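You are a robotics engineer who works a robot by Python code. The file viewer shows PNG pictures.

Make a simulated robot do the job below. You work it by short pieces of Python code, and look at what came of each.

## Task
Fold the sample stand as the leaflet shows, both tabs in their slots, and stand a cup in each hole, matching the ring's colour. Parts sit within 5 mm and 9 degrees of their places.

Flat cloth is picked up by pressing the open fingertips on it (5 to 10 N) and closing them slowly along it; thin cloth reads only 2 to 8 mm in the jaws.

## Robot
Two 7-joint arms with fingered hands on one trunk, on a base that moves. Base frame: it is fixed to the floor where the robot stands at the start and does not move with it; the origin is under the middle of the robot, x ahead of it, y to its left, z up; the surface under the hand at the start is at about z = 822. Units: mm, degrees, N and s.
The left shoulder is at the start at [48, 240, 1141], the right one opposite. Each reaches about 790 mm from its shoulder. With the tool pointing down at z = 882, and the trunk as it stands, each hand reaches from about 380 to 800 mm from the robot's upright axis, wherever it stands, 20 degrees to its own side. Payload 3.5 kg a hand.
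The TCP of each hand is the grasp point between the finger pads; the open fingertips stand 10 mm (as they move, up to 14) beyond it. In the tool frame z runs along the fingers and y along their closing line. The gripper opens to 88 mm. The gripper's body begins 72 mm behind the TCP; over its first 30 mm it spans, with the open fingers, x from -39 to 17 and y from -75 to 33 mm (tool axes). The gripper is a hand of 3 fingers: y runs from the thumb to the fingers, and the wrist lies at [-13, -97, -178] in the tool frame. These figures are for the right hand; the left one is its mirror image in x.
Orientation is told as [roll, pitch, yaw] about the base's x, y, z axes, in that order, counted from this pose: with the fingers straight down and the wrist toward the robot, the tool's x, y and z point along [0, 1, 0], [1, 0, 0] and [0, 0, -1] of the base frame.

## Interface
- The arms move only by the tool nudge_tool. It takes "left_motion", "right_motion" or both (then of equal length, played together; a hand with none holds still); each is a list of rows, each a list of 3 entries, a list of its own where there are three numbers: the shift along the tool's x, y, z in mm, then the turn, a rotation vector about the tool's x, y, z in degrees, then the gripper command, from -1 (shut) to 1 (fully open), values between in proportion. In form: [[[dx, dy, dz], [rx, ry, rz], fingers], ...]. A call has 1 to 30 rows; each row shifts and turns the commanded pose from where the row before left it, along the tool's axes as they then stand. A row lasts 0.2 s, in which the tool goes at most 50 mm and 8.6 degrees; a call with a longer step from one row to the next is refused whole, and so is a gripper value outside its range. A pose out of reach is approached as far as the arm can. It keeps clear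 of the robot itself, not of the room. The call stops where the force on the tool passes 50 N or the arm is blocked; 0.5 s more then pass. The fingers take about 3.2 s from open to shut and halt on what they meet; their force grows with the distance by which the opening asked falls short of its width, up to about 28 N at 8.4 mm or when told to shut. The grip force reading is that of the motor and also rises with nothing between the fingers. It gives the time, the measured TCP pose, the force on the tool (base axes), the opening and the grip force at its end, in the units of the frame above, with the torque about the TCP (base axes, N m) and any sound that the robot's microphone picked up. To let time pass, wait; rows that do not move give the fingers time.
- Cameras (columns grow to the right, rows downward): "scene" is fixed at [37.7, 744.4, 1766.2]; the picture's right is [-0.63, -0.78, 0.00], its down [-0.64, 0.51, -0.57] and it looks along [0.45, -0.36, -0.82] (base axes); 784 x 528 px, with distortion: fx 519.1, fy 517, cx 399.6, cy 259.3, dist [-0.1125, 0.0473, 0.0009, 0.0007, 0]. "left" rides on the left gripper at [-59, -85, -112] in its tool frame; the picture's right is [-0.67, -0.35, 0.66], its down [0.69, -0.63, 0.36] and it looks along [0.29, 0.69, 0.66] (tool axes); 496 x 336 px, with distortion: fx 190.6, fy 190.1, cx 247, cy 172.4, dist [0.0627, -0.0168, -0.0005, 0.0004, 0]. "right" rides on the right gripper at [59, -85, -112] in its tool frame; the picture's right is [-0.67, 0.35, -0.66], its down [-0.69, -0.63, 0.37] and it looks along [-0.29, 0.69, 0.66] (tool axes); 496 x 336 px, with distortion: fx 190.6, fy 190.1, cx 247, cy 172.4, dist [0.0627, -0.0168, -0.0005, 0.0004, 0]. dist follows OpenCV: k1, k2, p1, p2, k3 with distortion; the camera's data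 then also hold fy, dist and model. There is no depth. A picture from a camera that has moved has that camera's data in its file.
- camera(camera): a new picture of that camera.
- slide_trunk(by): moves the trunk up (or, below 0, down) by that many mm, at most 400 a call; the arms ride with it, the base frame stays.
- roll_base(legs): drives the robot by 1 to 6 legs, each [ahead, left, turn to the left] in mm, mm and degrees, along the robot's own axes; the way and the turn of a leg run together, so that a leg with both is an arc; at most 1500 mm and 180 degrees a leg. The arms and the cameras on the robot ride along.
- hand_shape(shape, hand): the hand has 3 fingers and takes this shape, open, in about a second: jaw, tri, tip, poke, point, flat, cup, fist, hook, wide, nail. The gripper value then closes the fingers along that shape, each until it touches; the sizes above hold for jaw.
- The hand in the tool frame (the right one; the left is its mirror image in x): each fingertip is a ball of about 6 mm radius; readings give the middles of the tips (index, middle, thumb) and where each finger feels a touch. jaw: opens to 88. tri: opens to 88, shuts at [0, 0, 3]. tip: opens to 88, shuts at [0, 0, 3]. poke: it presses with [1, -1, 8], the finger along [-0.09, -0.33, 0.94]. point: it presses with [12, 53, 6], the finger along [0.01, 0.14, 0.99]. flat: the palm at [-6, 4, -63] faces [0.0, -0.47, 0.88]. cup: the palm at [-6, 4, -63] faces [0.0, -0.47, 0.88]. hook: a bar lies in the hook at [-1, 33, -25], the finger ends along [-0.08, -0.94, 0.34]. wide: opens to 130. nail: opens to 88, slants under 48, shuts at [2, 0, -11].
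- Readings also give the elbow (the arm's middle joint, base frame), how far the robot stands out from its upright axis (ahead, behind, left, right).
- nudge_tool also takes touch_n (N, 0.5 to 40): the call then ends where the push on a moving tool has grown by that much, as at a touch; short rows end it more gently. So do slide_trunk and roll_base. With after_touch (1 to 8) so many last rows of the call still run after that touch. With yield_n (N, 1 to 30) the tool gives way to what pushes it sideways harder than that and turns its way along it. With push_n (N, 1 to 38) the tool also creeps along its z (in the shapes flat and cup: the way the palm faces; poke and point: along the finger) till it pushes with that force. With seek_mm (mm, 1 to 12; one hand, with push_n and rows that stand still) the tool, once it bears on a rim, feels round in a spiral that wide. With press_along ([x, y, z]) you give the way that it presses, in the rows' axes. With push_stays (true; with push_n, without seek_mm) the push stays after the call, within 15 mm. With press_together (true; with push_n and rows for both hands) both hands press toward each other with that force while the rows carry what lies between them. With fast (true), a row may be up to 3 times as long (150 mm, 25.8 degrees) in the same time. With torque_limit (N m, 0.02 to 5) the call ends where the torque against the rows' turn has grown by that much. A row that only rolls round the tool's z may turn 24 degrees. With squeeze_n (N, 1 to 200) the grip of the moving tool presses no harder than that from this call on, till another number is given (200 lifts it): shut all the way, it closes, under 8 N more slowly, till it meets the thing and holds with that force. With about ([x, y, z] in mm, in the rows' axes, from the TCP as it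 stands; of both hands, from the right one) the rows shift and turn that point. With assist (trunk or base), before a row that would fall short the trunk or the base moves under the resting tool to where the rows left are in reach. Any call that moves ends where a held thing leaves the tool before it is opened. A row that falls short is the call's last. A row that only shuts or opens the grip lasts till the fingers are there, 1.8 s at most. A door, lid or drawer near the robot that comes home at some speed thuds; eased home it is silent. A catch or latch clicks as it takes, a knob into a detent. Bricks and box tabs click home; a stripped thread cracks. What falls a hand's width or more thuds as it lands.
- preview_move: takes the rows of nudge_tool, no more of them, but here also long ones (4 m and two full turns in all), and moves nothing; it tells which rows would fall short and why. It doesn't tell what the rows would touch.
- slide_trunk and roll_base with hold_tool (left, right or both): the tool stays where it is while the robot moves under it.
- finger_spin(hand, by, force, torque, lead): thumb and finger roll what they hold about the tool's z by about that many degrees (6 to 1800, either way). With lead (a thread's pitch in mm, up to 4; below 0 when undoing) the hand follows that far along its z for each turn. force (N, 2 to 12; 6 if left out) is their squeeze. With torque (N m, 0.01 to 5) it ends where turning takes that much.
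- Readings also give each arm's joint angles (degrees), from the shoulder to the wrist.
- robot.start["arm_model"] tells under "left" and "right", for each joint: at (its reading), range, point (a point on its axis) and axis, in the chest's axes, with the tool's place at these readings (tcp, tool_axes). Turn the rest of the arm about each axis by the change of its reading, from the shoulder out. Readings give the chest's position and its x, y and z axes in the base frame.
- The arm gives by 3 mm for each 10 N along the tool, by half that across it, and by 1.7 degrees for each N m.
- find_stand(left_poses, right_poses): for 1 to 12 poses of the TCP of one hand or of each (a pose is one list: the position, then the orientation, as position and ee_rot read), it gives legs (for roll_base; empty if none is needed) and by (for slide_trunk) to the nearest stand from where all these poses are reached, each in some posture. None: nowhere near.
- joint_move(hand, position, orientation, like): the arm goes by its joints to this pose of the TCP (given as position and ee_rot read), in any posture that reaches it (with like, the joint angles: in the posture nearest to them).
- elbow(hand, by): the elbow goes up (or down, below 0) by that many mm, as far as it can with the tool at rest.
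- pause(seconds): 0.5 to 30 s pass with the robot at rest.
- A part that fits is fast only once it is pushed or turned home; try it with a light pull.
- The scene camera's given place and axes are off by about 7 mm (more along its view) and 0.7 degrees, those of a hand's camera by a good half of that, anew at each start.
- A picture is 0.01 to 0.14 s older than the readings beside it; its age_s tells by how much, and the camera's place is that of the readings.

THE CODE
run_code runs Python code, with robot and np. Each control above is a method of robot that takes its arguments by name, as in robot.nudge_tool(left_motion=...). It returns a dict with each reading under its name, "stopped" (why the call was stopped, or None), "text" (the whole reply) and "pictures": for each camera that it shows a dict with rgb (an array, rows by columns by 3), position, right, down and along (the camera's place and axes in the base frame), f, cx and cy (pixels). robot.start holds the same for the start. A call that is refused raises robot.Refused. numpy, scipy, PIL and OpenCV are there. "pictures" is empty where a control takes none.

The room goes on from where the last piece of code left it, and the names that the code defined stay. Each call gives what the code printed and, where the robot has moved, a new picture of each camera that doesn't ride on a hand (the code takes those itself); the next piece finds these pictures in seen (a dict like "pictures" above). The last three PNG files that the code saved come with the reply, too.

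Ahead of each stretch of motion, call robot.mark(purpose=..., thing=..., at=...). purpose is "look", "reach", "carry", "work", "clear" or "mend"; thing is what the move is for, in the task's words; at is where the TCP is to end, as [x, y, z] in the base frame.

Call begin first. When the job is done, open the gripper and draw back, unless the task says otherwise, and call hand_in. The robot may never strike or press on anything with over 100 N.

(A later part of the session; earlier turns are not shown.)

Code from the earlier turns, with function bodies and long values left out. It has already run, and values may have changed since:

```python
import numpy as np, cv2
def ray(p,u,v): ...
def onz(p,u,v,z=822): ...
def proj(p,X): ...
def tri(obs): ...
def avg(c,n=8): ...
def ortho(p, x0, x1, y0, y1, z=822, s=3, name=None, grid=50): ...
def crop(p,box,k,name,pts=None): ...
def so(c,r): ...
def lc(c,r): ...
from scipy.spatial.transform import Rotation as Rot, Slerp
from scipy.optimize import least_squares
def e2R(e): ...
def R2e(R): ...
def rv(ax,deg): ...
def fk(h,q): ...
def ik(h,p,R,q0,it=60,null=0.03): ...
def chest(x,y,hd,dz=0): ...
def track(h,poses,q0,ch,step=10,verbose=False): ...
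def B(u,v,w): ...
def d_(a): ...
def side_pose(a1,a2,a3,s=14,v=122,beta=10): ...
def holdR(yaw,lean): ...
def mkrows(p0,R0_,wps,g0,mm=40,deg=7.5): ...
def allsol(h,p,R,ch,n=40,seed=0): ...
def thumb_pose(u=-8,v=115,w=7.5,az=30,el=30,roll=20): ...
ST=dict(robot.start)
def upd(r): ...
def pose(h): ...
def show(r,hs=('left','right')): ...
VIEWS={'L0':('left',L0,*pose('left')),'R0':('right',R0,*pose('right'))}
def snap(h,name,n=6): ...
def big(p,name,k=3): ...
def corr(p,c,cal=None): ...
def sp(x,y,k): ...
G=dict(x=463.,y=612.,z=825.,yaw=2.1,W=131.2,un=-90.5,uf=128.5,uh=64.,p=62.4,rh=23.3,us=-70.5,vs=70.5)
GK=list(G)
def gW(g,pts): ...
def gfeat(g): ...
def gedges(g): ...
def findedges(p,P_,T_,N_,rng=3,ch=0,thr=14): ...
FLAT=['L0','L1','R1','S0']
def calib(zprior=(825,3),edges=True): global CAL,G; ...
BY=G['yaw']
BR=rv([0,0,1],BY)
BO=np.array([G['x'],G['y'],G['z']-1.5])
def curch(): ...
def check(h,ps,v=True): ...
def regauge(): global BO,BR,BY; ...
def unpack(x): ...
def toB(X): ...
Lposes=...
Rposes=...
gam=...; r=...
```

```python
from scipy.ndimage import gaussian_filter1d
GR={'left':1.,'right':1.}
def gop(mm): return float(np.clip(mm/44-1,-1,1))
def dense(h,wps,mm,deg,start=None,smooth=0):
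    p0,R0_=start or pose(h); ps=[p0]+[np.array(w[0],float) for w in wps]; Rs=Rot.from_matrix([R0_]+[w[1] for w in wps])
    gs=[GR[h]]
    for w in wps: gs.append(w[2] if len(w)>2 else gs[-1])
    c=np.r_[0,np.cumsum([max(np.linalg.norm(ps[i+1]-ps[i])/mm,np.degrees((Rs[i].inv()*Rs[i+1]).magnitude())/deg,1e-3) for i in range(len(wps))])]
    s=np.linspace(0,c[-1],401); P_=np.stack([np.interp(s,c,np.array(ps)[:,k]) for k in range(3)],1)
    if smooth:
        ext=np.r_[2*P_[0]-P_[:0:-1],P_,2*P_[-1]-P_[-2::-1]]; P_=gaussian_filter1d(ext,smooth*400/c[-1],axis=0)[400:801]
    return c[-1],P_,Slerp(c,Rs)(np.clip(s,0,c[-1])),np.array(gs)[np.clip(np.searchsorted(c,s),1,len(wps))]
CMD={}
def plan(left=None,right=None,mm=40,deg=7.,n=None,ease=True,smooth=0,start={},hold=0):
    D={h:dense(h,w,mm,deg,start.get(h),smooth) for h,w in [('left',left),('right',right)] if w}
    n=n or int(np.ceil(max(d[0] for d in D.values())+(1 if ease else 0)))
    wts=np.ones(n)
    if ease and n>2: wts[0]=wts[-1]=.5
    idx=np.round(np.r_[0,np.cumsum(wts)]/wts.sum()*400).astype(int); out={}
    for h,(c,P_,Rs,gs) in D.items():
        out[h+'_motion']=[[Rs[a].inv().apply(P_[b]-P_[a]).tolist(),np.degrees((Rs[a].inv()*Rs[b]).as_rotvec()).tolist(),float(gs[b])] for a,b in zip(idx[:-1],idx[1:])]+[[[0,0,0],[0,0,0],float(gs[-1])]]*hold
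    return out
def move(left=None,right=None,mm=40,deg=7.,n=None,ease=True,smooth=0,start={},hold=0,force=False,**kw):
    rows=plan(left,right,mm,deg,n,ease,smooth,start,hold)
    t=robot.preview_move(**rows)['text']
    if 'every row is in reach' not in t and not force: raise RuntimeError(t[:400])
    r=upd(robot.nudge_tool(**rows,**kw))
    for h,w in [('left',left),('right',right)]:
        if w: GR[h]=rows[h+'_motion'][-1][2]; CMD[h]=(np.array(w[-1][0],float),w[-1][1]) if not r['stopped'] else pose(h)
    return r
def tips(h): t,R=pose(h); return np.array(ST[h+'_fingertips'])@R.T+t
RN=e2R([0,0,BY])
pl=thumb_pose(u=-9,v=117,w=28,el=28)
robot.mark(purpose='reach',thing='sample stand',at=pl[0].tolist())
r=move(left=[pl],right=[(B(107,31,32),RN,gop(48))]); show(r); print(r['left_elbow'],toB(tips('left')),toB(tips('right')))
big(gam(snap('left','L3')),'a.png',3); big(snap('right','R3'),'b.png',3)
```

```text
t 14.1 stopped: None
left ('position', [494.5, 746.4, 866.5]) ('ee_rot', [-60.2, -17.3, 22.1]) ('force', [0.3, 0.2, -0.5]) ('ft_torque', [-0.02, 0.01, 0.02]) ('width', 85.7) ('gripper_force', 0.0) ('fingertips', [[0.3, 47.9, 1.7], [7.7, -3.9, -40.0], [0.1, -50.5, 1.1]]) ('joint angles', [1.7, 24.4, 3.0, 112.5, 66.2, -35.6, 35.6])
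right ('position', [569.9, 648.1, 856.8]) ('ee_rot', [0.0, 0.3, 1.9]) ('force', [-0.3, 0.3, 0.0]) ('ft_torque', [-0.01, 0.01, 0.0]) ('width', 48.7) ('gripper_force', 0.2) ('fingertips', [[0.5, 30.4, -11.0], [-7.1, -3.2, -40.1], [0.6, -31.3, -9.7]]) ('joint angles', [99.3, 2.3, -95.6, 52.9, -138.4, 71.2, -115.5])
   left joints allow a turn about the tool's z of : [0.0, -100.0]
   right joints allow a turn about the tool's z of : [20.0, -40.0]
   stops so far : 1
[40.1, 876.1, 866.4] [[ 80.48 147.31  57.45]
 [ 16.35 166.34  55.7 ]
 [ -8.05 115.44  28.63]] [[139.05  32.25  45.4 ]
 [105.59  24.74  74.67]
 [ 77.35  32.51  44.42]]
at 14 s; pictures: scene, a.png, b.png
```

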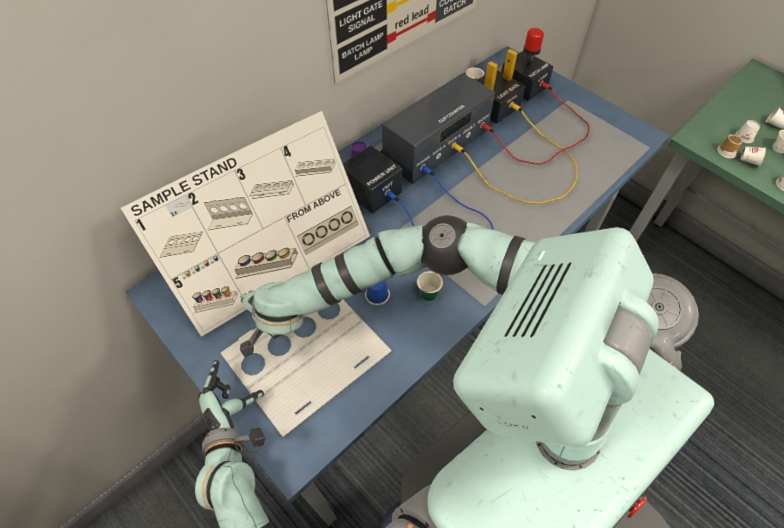

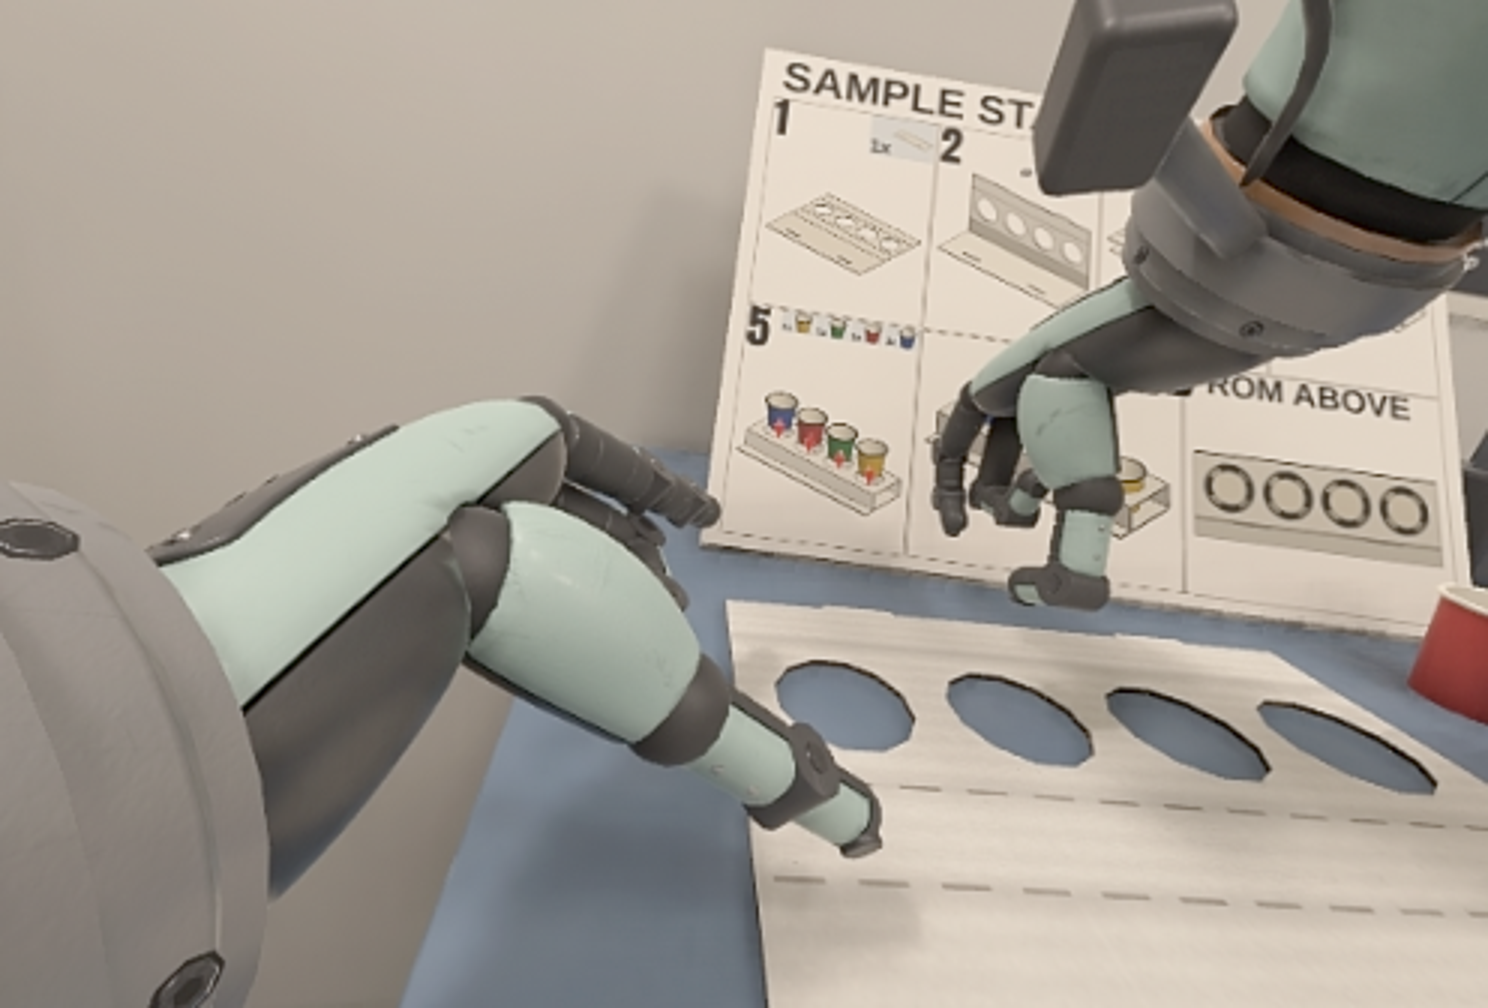

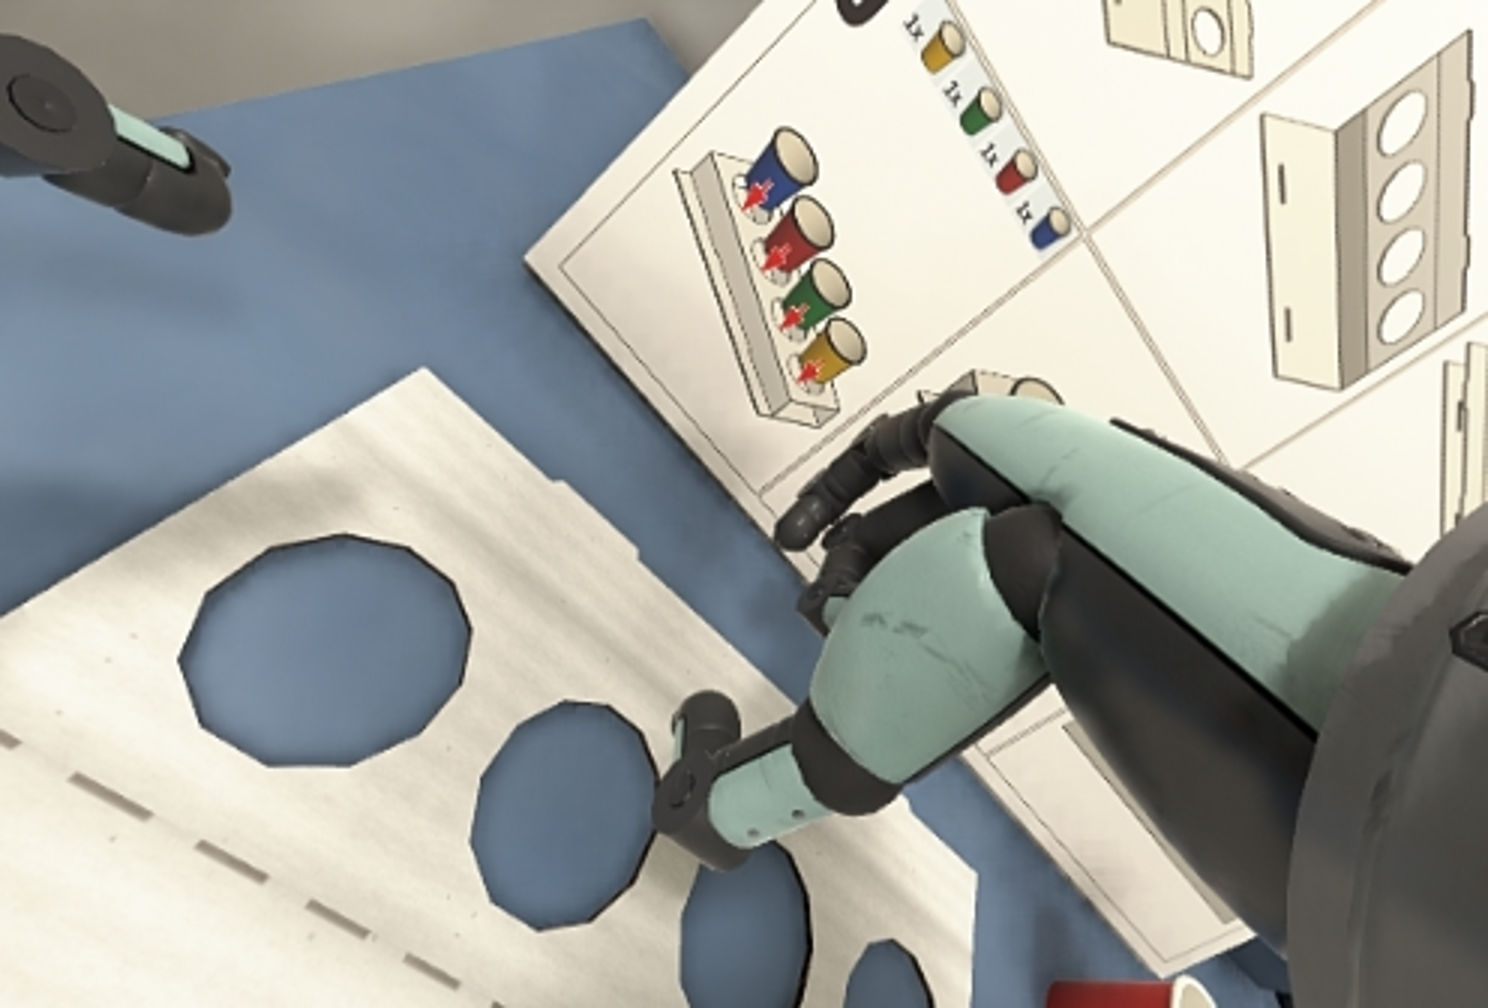

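```python
FLAT+=['L2','R2','L3','R3']
calib(); calib(); regauge()
def V(n): return corr(VIEWS[n][1],VIEWS[n][0])
print(toB(tips('left')),toB(tips('right')))
crop(gam(V('L3'),.5),(295,115,395,215),12,'a.png',tips('right'))
crop(gam(V('R3'),.5),(200,120,330,300),7,'b.png',tips('right'))
crop(gam(V('R3'),.5),(0,0,100,100),10,'c.png',tips('left')[:1])
for uv in [(800,879),(965,888),(1145,898),(1410,909),(920,788),(1140,805),(1400,824)]: print(toB(onz(V('L3'),*sp(*uv,3),G['z'])))
```

```text
{'x': 463.48, 'y': 611.98, 'z': 822.13, 'yaw': 1.95, 'W': 129.95, 'uf': 127.51, 'uh': 64.2, 'p': 62.0, 'rh': 23.26, 'us': -70.69, 'vs': 69.93, 'un': -91.0} {'left': array([-0.07,  0.05,  1.73, -0.01,  0.4 , -0.07]), 'right': array([-2.43,  1.23,  6.36,  0.03,  0.04,  0.11]), 'scene': array([-0.7 ,  0.73,  5.56, -0.37,  0.74,  0.4 ])} [0.   0.02 0.02] 0.48
{'x': 463.13, 'y': 611.63, 'z': 822.25, 'yaw': 1.97, 'W': 130.03, 'uf': 127.48, 'uh': 64.19, 'p': 62.01, 'rh': 23.36, 'us': -70.7, 'vs': 70.02, 'un': -91.0} {'left': array([ 0.23,  0.08,  1.37, -0.  ,  0.39, -0.07]), 'right': array([-1.73,  1.16,  5.62,  0.01,  0.02, -0.02]), 'scene': array([-0.93,  0.56,  4.48, -0.36,  0.78,  0.37])} [0.02 0.05 0.06] 0.49
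{'x': 463.13, 'y': 611.63, 'z': 822.25, 'yaw': 1.97, 'W': 130.03, 'uf': 127.48, 'uh': 64.19, 'p': 62.01, 'rh': 23.36, 'us': -70.7, 'vs': 70.02, 'un': -91.0}
[[ 79.7  148.21  58.94]
 [ 15.55 167.16  57.19]
 [ -8.79 116.23  30.12]] [[138.42  33.23  46.89]
 [104.96  25.67  76.16]
 [ 76.71  33.41  45.91]]
[ -0.15 119.74   1.5 ]
[-0.51 80.49  1.5 ]
[-0.52 35.37  1.5 ]
[  0.18 -37.33   1.5 ]
[28.25 80.    1.5 ]
[27.82 13.89  1.5 ]
[ 27.63 -70.07   1.5 ]
at 14 s; pictures: a.png, b.png, c.png
```

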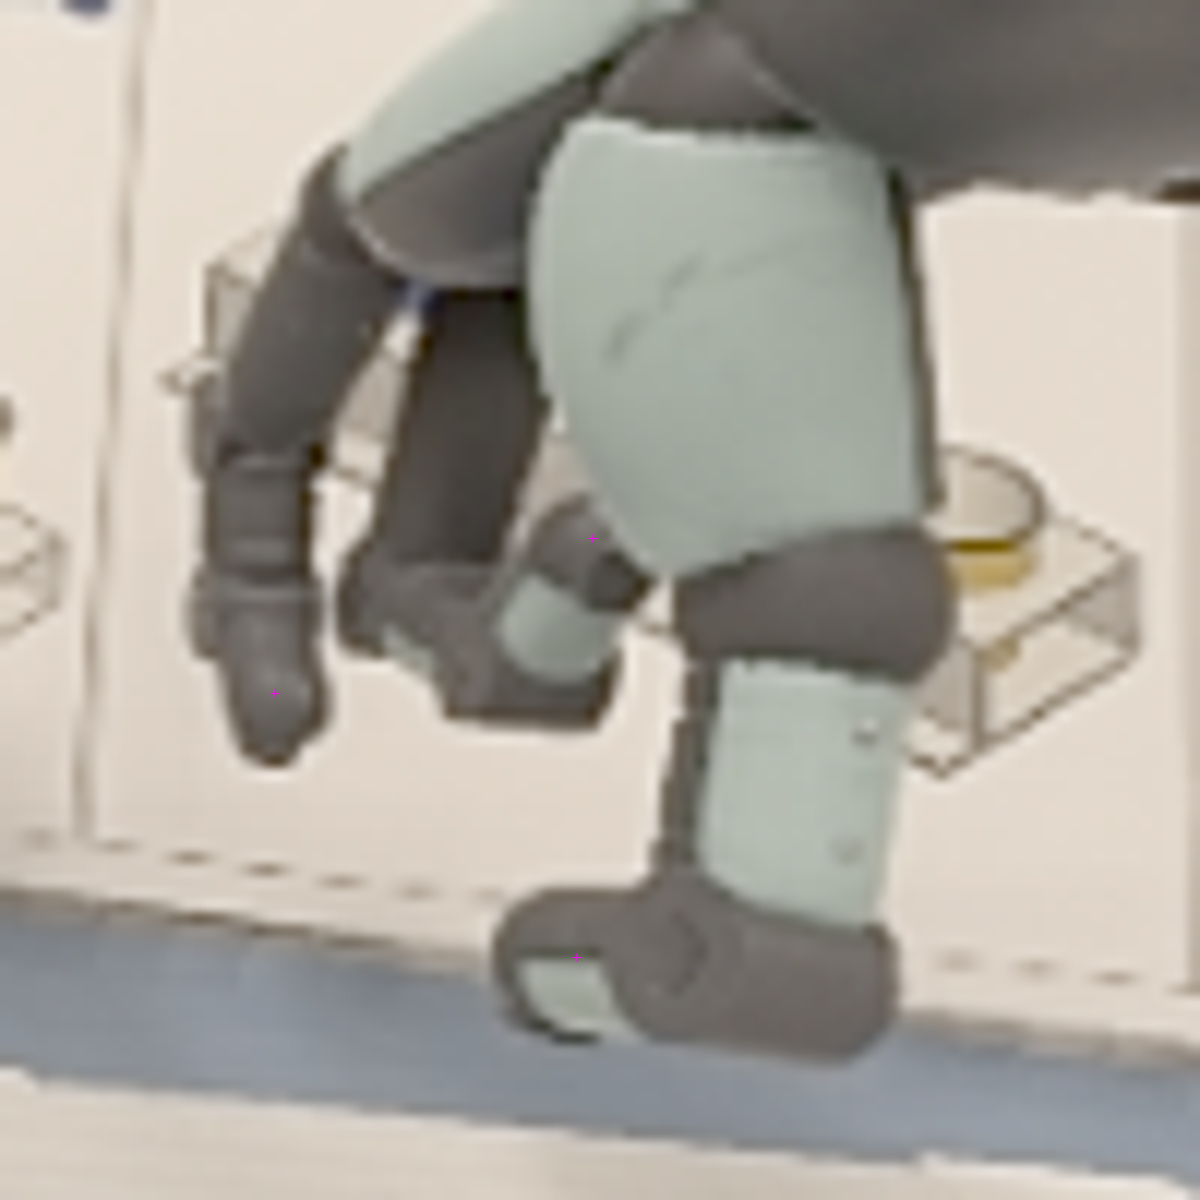

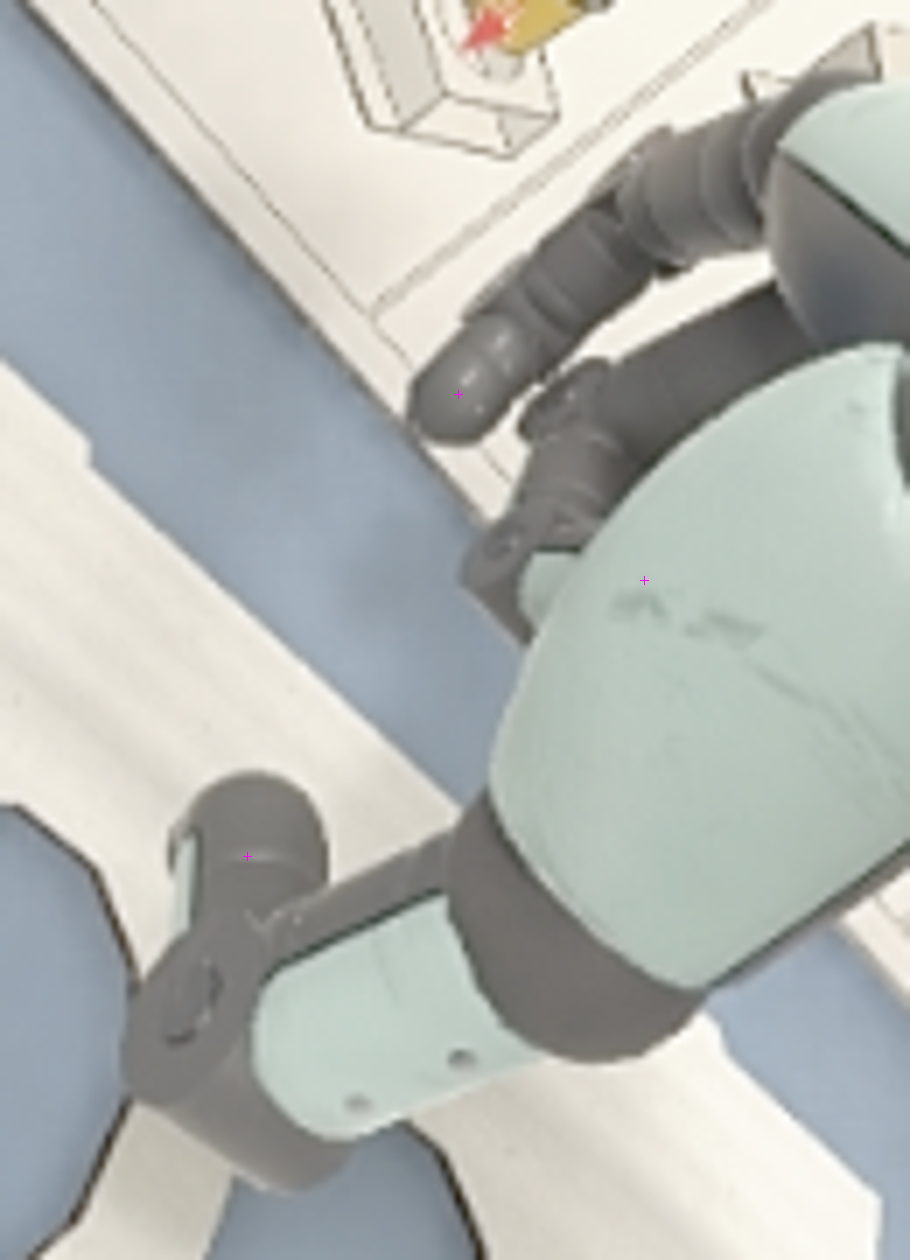

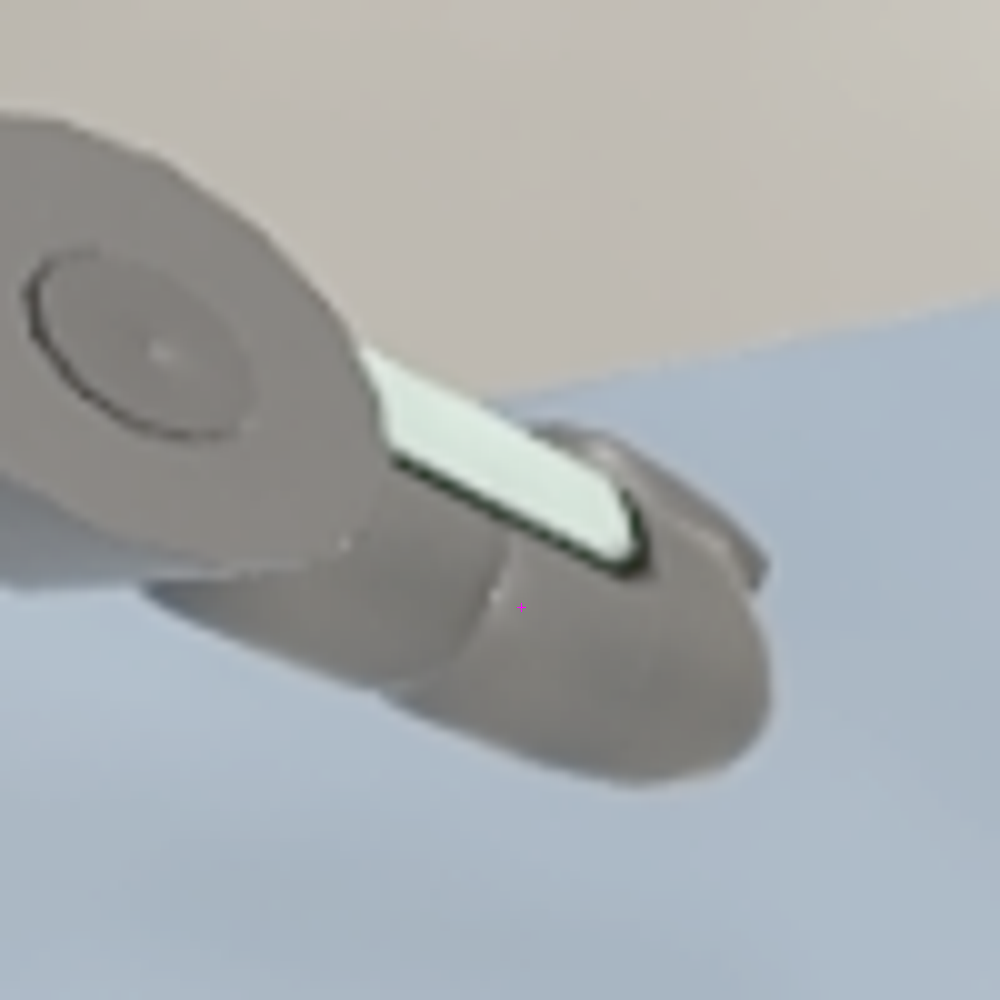

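```python
pl=thumb_pose(u=-8,v=115,w=12.5,el=28)
robot.mark(purpose='reach',thing='sample stand',at=pl[0].tolist())
r=move(left=[pl],right=[(B(108,31,1),RN)],mm=12); show(r); print(toB(tips('left')),toB(tips('right')))
def down(h): return (pose(h)[1].T@[0,0,-1.]).tolist()
def still(h,n): return [[[0,0,0],[0,0,0],GR[h]]]*n
robot.mark(purpose='work',thing='sample stand (hold the base down)',at=(pl[0]-[0,0,5]).tolist())
r=upd(robot.nudge_tool(left_motion=still('left',5),push_n=12,press_along=down('left'),push_stays=True)); show(r,['left']); print(toB(tips('left')))
big(gam(snap('left','L4')),'a.png',3)
```

```text
t 15.3 stopped: None
left ('position', [494.9, 745.0, 850.7]) ('ee_rot', [-60.6, -17.8, 22.3]) ('force', [-0.2, -0.3, 0.9]) ('ft_torque', [0.02, 0.01, 0.0]) ('width', 85.7) ('gripper_force', 0.1) ('fingertips', [[0.3, 47.9, 1.7], [7.7, -3.9, -40.0], [0.1, -50.5, 1.1]]) ('joint angles', [1.2, 24.7, 1.1, 109.7, 68.5, -31.1, 30.0])
right ('position', [569.3, 645.1, 820.0]) ('ee_rot', [-0.1, -0.5, 2.4]) ('force', [0.2, 0.4, -0.6]) ('ft_torque', [-0.02, 0.0, -0.01]) ('width', 48.7) ('gripper_force', 0.1) ('fingertips', [[0.5, 30.4, -11.0], [-7.1, -3.2, -40.1], [0.6, -31.3, -9.7]]) ('joint angles', [95.4, 0.2, -97.5, 49.6, -140.4, 67.3, -113.4])
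   left joints allow a turn about the tool's z of : [0.0, -100.0]
   right joints allow a turn about the tool's z of : [20.0, -40.0]
   stops so far : 1
[[ 79.89 146.9   43.55]
 [ 15.74 165.75  41.06]
 [ -8.25 114.71  13.91]] [[137.56  30.53  10.51]
 [103.76  22.73  39.33]
 [ 75.87  30.17   8.67]]
t 16.8 stopped: None
left ('position', [493.8, 748.5, 842.3]) ('ee_rot', [-60.9, -17.4, 22.2]) ('force', [0.0, 2.0, 9.8]) ('ft_torque', [-0.22, 0.47, -0.08]) ('width', 81.5) ('gripper_force', 0.1) ('fingertips', [[0.3, 47.9, 1.7], [7.7, -3.9, -40.0], [-5.1, -50.5, 1.4]]) ('joint angles', [1.2, 25.6, 0.2, 108.0, 70.5, -29.4, 28.1])
   left_mean force : [-0.23, 1.54, 4.99]
   left_still pressing with : 12
   left_touch : [None, None, [-1.1, -55.9, 5.7]]
   right_mean force : [0.08, 0.01, 0.01]
   left joints allow a turn about the tool's z of : [0.0, -100.0]
   stops so far : 1
[[ 79.02 150.39  34.83]
 [ 14.93 169.44  32.52]
 [ -9.63 115.2   10.05]]
at 18 s; pictures: scene, a.png
```

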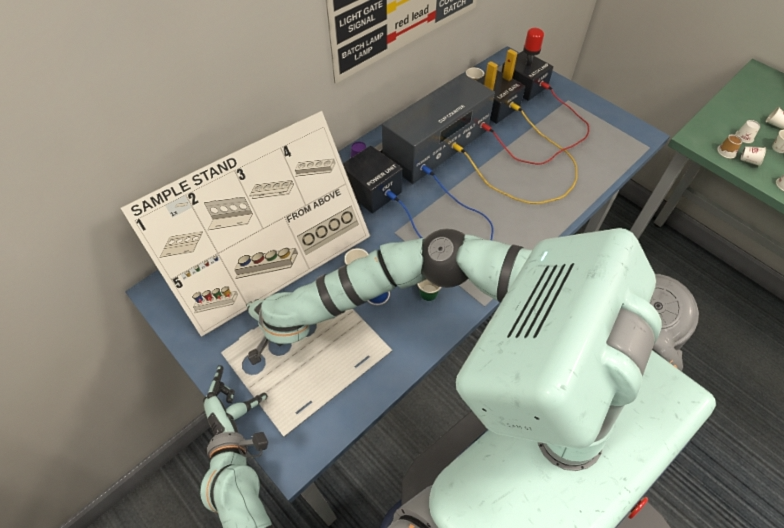

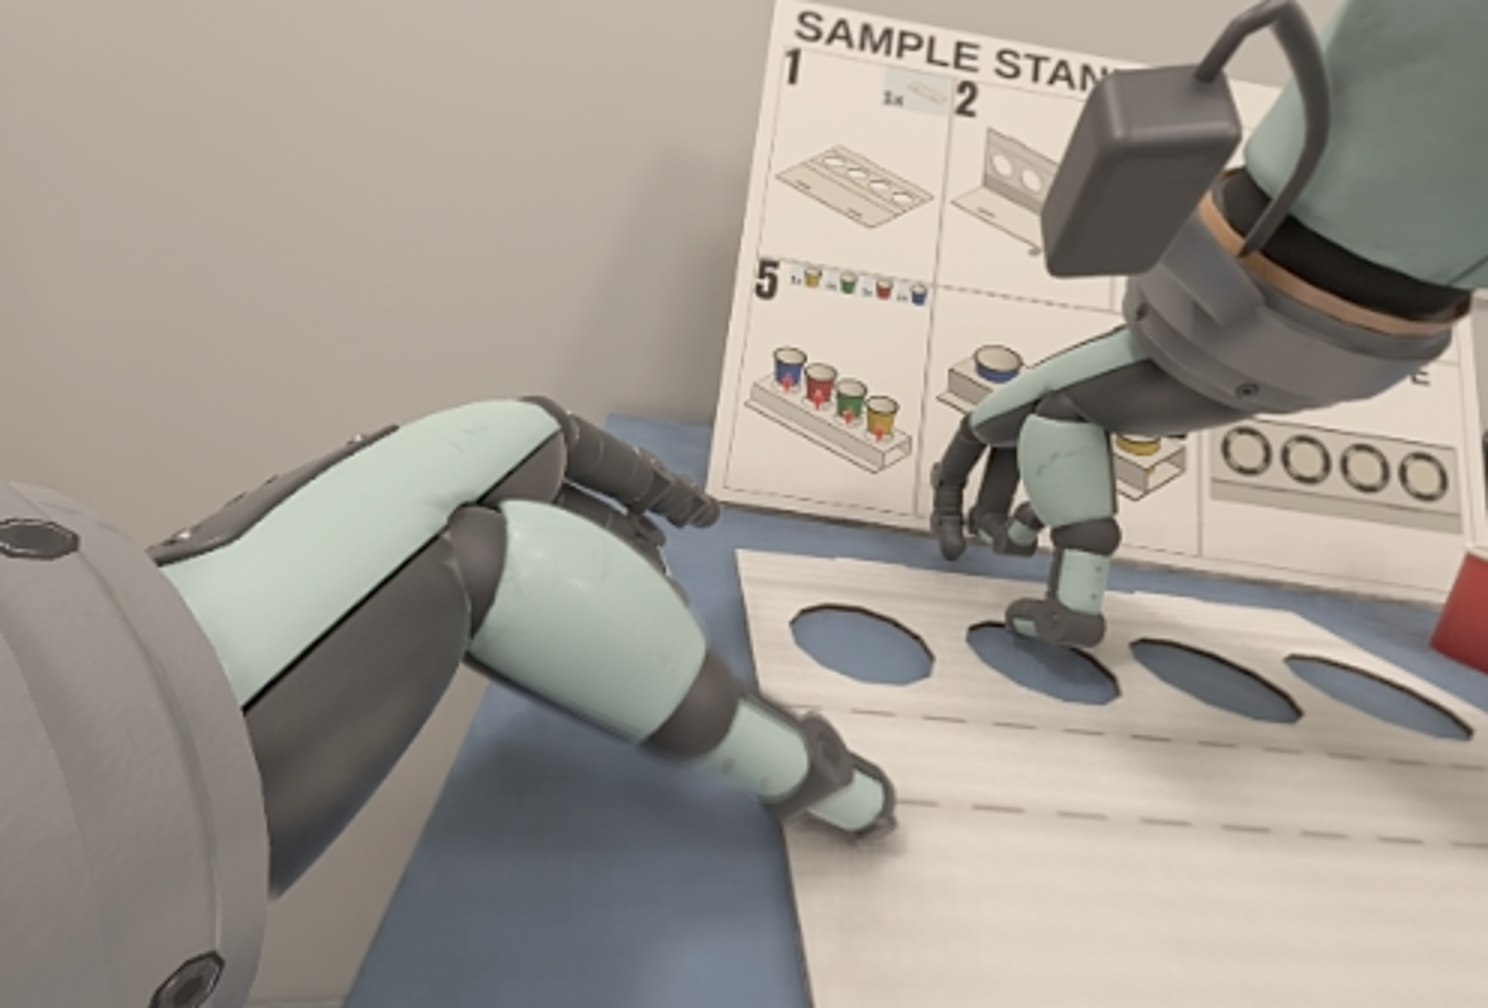

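```python
def show(r,hs=('left','right')):
    print('t',r.get('t'),'stopped:',r['stopped'])
    for h in hs:
        print(h[0].upper(),*[f"{k[:5]}={r.get(h+'_'+k)}" for k in ['position','ee_rot','force','ft_torque','width','gripper_force','fingertips','joint angles']])
    for k in r:
        if k not in robot.start and 'joints allow' not in k and k!='stops so far': print('  ',k,':',r[k])
r=robot.camera(camera='left'); print(list(r.keys()))
r=upd(robot.pause(seconds=0.5)); show(r); print(toB(tips('left')))
big(gam(snap('left','L4',3)),'a.png',3)
```

```text
['stopped', 'text', 'taken', 'pictures']
t 18.2 stopped: None
L posit=[494.3, 745.4, 843.4] ee_ro=[-61.1, -16.8, 22.5] force=[1.1, -0.2, 12.4] ft_to=[-0.31, 0.56, 0.06] width=86.2 gripp=0.1 finge=[[0.3, 47.9, 1.7], [7.7, -3.9, -40.0], [-3.3, -49.5, 1.4]] joint=[1.4, 25.0, 0.5, 108.3, 69.5, -30.2, 29.5]
R posit=[569.7, 644.5, 822.6] ee_ro=[0.0, -0.5, 2.4] force=[0.1, -0.5, -0.1] ft_to=[-0.02, 0.03, -0.02] width=48.7 gripp=0.0 finge=[[0.5, 30.4, -11.0], [-7.1, -3.2, -40.1], [0.6, -31.3, -9.7]] joint=[95.4, 0.0, -97.4, 49.2, -140.3, 67.3, -113.6]
   left_mean force : [0.88, 0.17, 13.79]
   left_still pressing with : 12
   left_touch : [None, None, [2.0, -56.3, 4.9]]
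   right_mean force : [0.05, 0.45, 0.33]
[[ 79.47 147.54  35.45]
 [ 15.27 166.31  33.57]
 [ -8.23 113.13  10.46]]
at 18 s; pictures: scene, a.png
```

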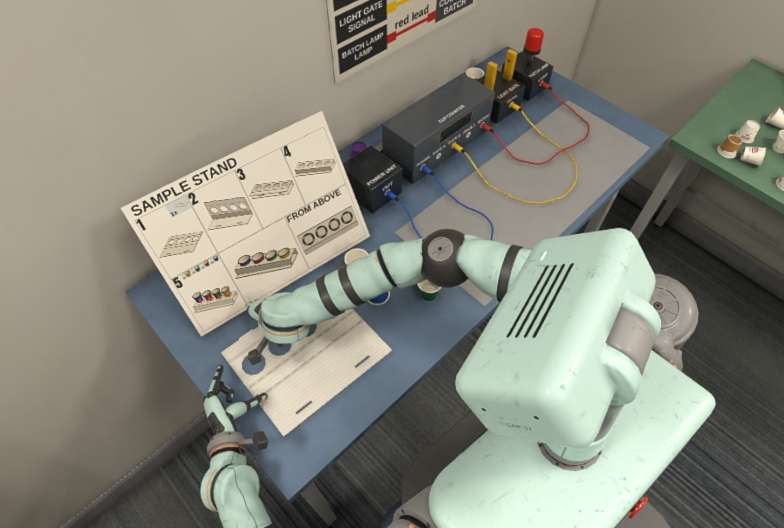

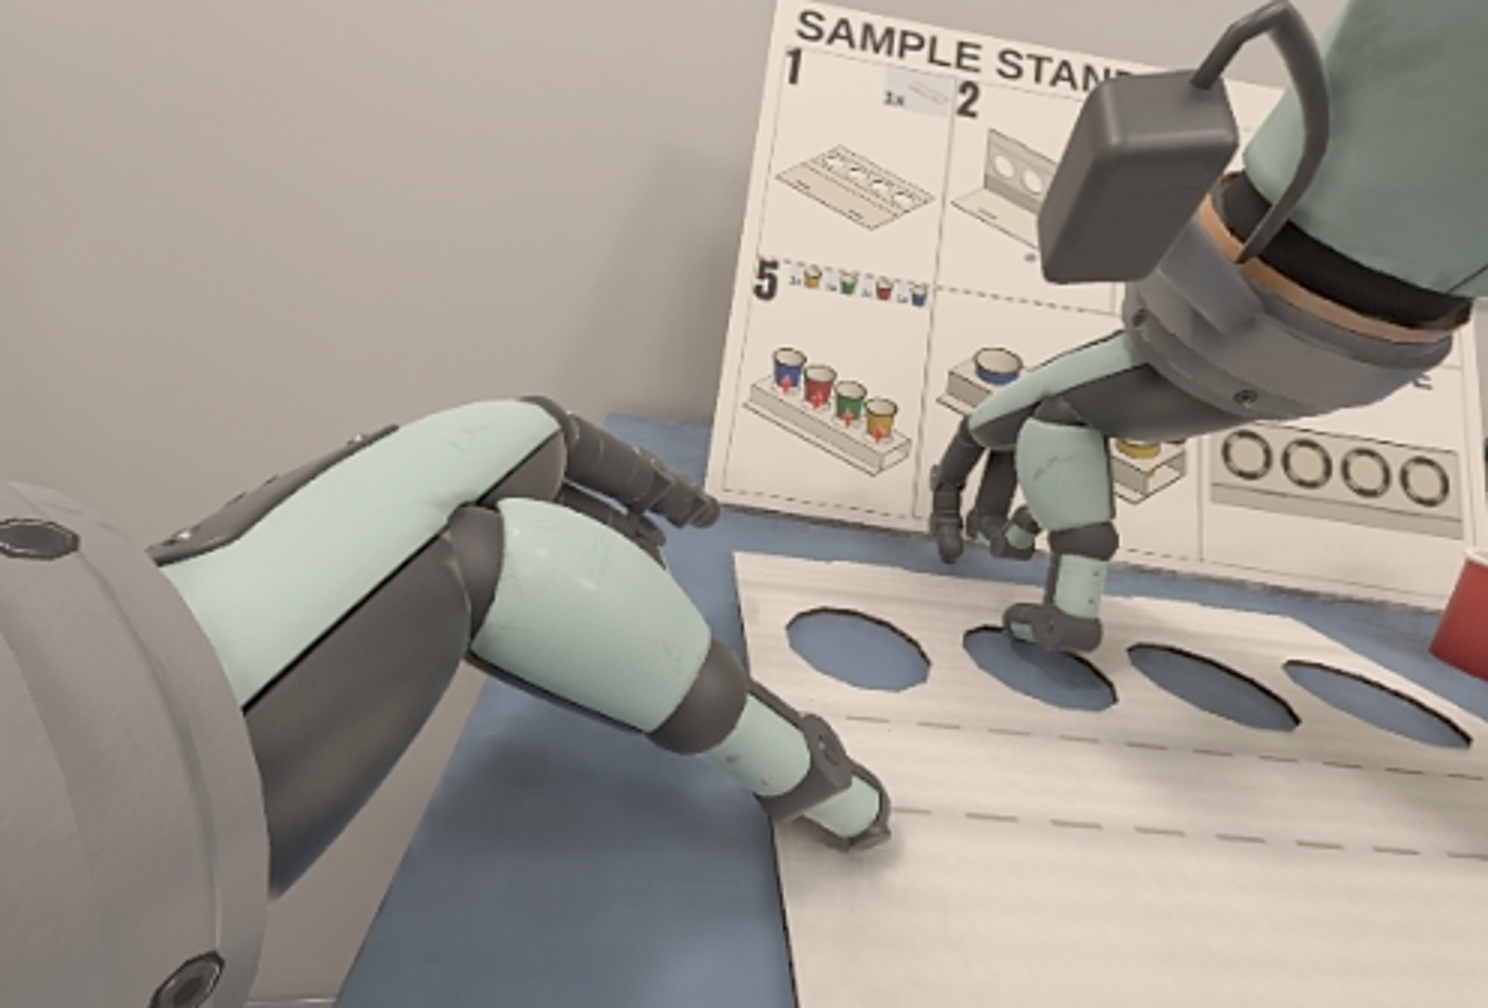

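```python
robot.mark(purpose='work',thing='sample stand (get under the far edge)',at=B(95,31,-4).tolist())
g=GR['right']
r=upd(robot.nudge_tool(right_motion=still('right',4)+[[[0,-2,0],[0,0,0],g]]*6,push_n=3)); show(r); print(toB(tips('left')),toB(tips('right')))
L=snap('left','L5',1); R=snap('right','R5',1)
crop(gam(L),(230,120,496,336),5,'a.png'); crop(R,(100,100,350,336),5,'b.png')
```

```text
t 20.7 stopped: None
L posit=[495.0, 746.2, 839.7] ee_ro=[-60.8, -17.2, 22.3] force=[2.4, 2.8, 10.2] ft_to=[-0.22, 0.48, -0.04] width=86.2 gripp=0.0 finge=[[0.3, 47.9, 1.7], [7.7, -3.9, -40.0], [-7.7, -50.9, -0.1]] joint=[1.3, 25.5, -0.1, 107.5, 70.6, -29.0, 27.7]
R posit=[558.0, 645.3, 816.6] ee_ro=[0.0, -0.5, 2.4] force=[2.1, -0.1, 4.3] ft_to=[0.0, 0.12, 0.01] width=47.7 gripp=0.0 finge=[[0.4, 30.9, -11.1], [-7.1, -3.2, -40.1], [0.4, -31.2, -10.9]] joint=[95.5, 1.0, -98.5, 53.2, -141.8, 68.3, -110.5]
   left_still pressing with : 12
   left_touch : [None, None, [-3.3, -56.8, 4.0]]
   right_touch : [[-0.4, 28.5, -5.9], None, [-2.5, -26.9, -4.2]]
[[ 80.16 148.14  32.07]
 [ 16.01 167.05  30.01]
 [ -9.71 112.36  10.36]] [[126.77  31.01   7.22]
 [ 92.47  23.25  35.92]
 [ 64.68  30.55   6.47]]
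at 21 s; pictures: scene, a.png, b.png
```

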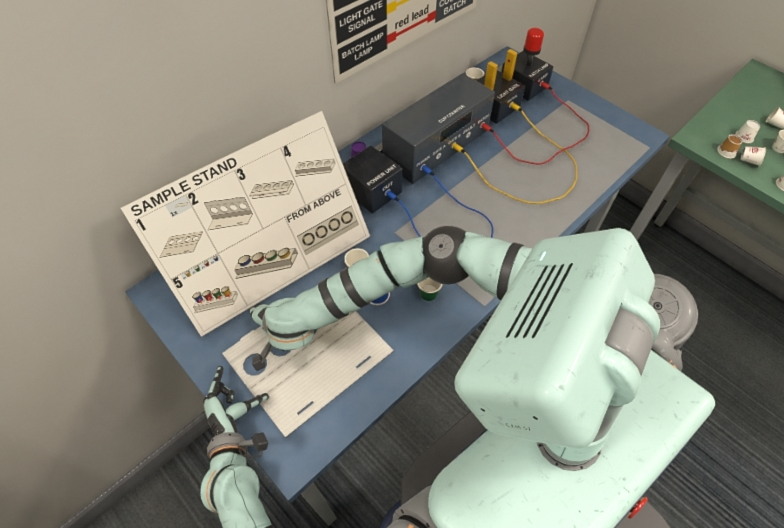

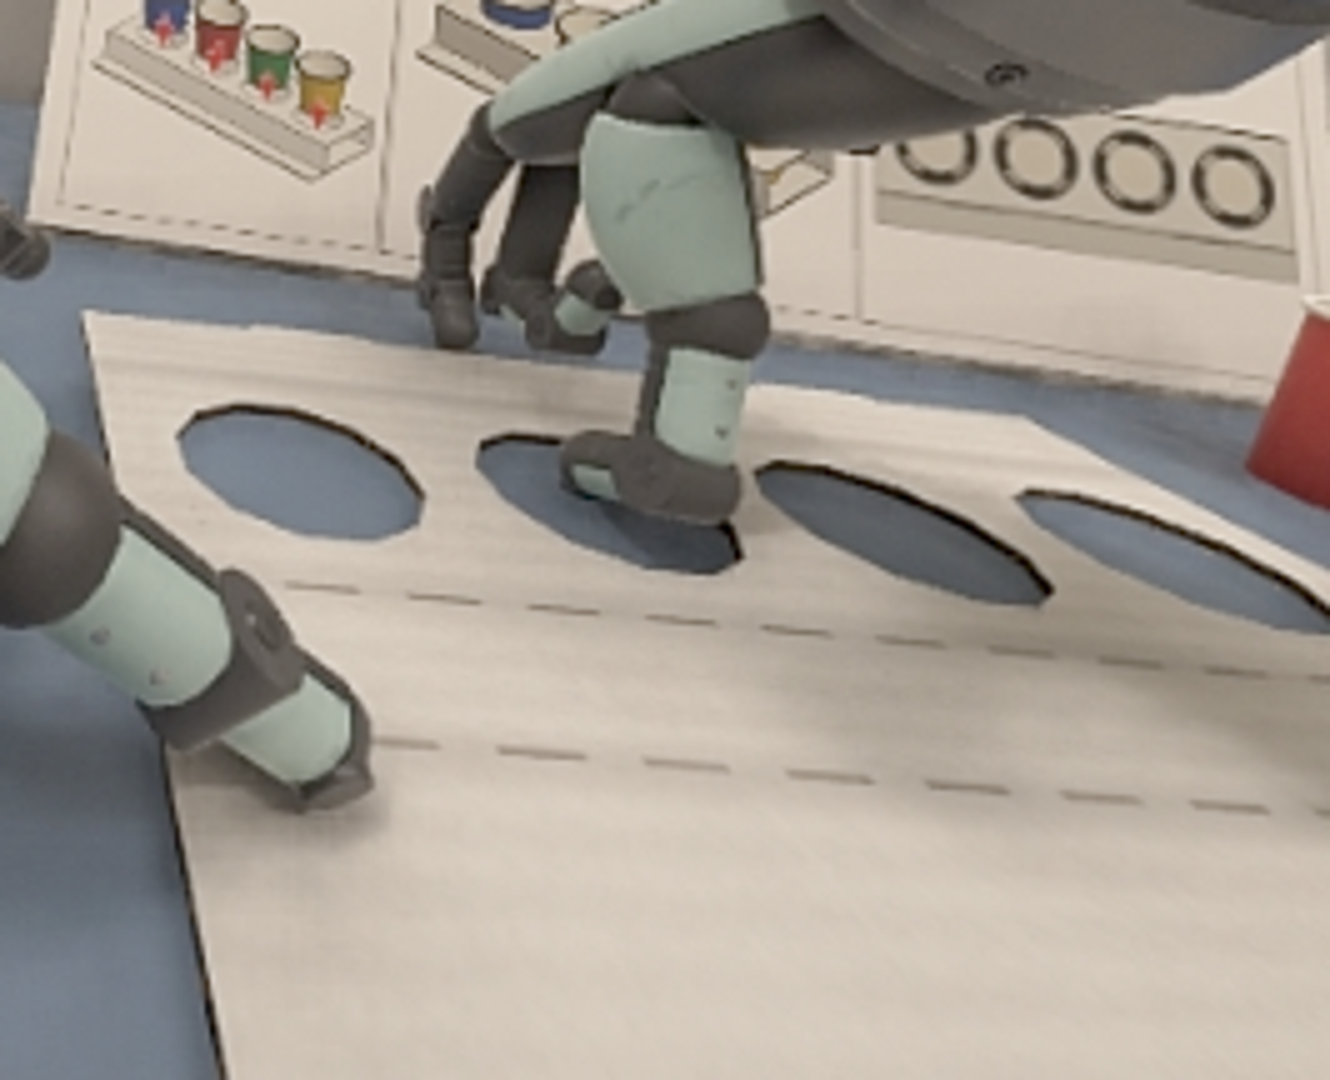

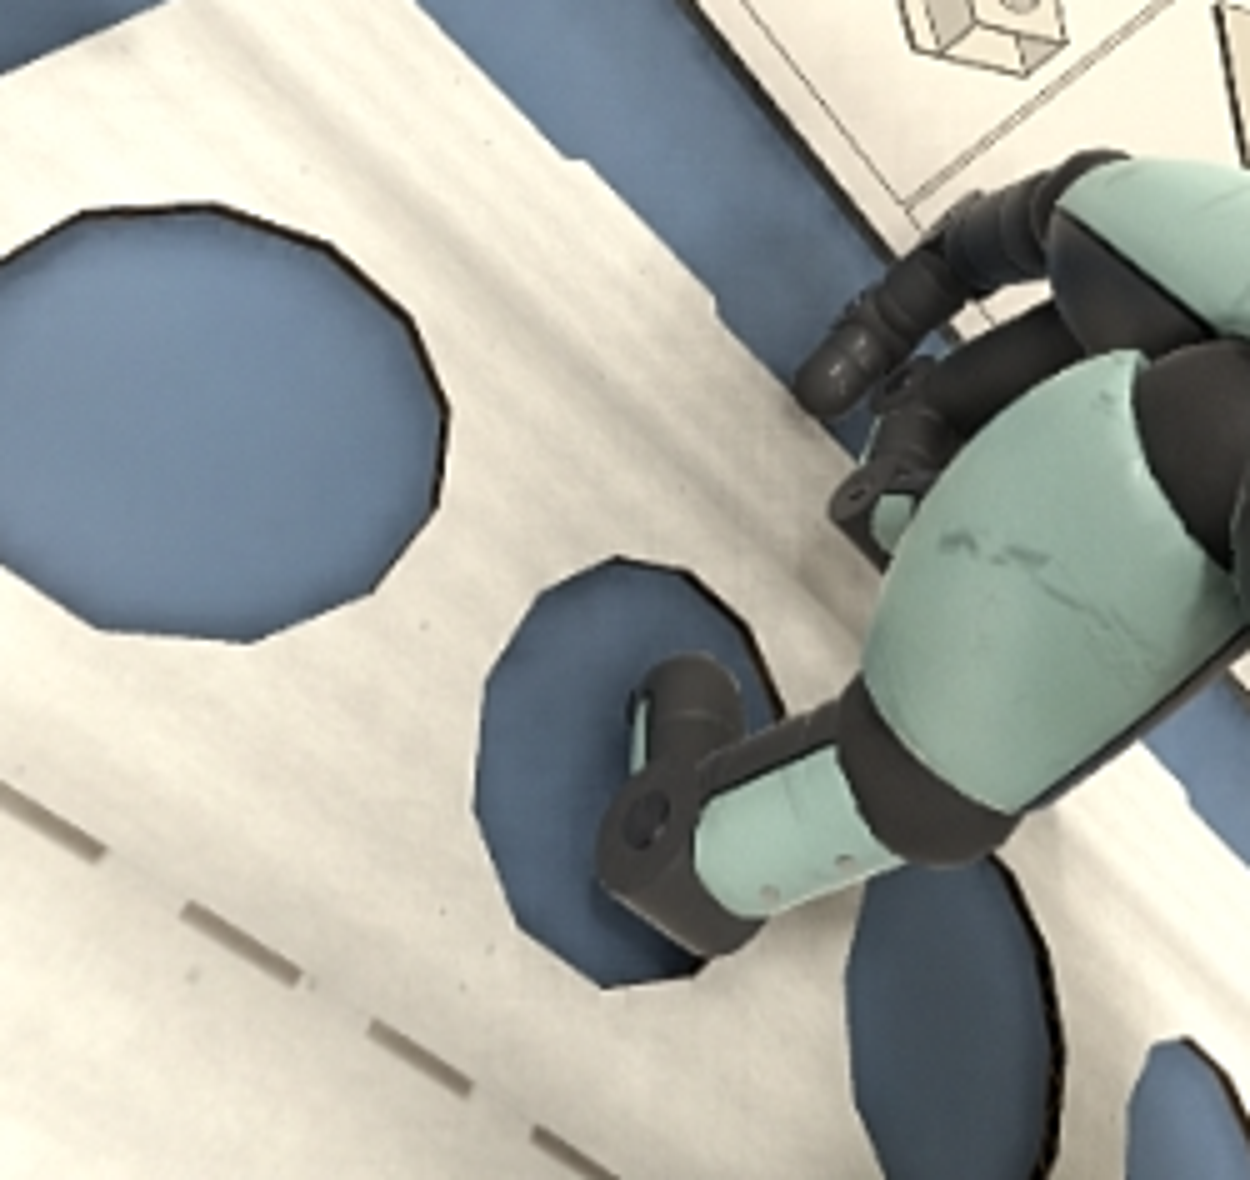

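```python
def fitflat(names,keys=('x','y','yaw'),rngs=(12,6,3,2),g0=None):
    g=dict(g0 or G)
    for rng in rngs:
        E={v:findedges(V(v),*gedges(g),rng=rng if VIEWS[v][0]!='scene' else min(rng,5)) for v in names}
        def res(x):
            gg=dict(g,**dict(zip(keys,x))); Pe=gedges(gg)[0]
            return np.concatenate([((proj(V(v),Pe)-q)*m).sum(1)[ok] for v,(q,m,ok) in E.items()])
        s=least_squares(res,[g[k] for k in keys],loss='soft_l1',f_scale=.4); g.update(zip(keys,s.x))
    print(names,s.x.round(2),'med',np.median(np.abs(s.fun)).round(2),len(s.fun)); return g
VIEWS['S5']=('scene',seen['scene'],None,None)
for n in ['L4','L5','R5','S5']: g5=fitflat([n])
for n in ['L5','R5']: fitflat([n],('x','y','yaw','z'))
r=upd(robot.pause(seconds=0.5)); show(r); print(toB(tips('left')),toB(tips('right')))
snap('left','L6',1); snap('right','R6',1)
for n in ['L6','R6']: fitflat([n])
crop(gam(V('R6'),.5),(240,145,300,205),16,'a.png',tips('right')[:1])
crop(gam(V('L6'),.5),(295,160,355,220),16,'b.png',tips('right')[:1])
```

```text
['L4'] [462.75 610.99   1.78] med 0.29 107
['L5'] [463.58 609.72   1.87] med 0.65 102
['R5'] [458.94 607.55   2.08] med 0.58 73
['S5'] [460.8  608.82   2.19] med 0.08 96
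['L5'] [460.86 610.99   2.27 824.23] med 0.19 100
['R5'] [459.53 607.49   2.23 821.27] med 0.19 73
t 21.4 stopped: None
L posit=[495.1, 745.9, 839.4] ee_ro=[-60.8, -17.2, 22.3] force=[3.2, 3.0, 10.9] ft_to=[-0.23, 0.47, -0.03] width=84.0 gripp=0.0 finge=[[0.3, 47.9, 1.7], [7.7, -3.9, -40.0], [-7.6, -52.2, 1.2]] joint=[1.3, 25.5, -0.1, 107.5, 70.5, -28.9, 27.7]
R posit=[558.1, 645.2, 816.9] ee_ro=[0.0, -0.6, 2.4] force=[1.8, -0.5, 6.0] ft_to=[-0.01, 0.06, -0.01] width=48.4 gripp=0.1 finge=[[0.6, 30.5, -10.3], [-7.1, -3.2, -40.1], [0.4, -31.2, -10.9]] joint=[95.6, 1.0, -98.6, 53.3, -141.9, 68.3, -110.3]
   left_mean force : [2.97, 2.57, 10.94]
   left_still pressing with : 12
   left_touch : [None, None, [-3.5, -59.1, 3.8]]
   right_mean force : [2.01, -0.91, 4.8]
   right_touch : [[0.0, 26.7, -6.0], None, [-2.8, -28.2, -4.0]]
[[ 80.25 147.84  31.77]
 [ 16.1  166.74  29.71]
 [-10.21 110.68   8.99]] [[126.45  31.1    6.77]
 [ 92.5   23.15  36.21]
 [ 64.75  30.44   6.72]]
['L6'] [463.23 609.7    1.95] med 0.63 102
['R6'] [458.74 607.58   2.06] med 0.67 73
at 21 s; pictures: scene, a.png, b.png
```

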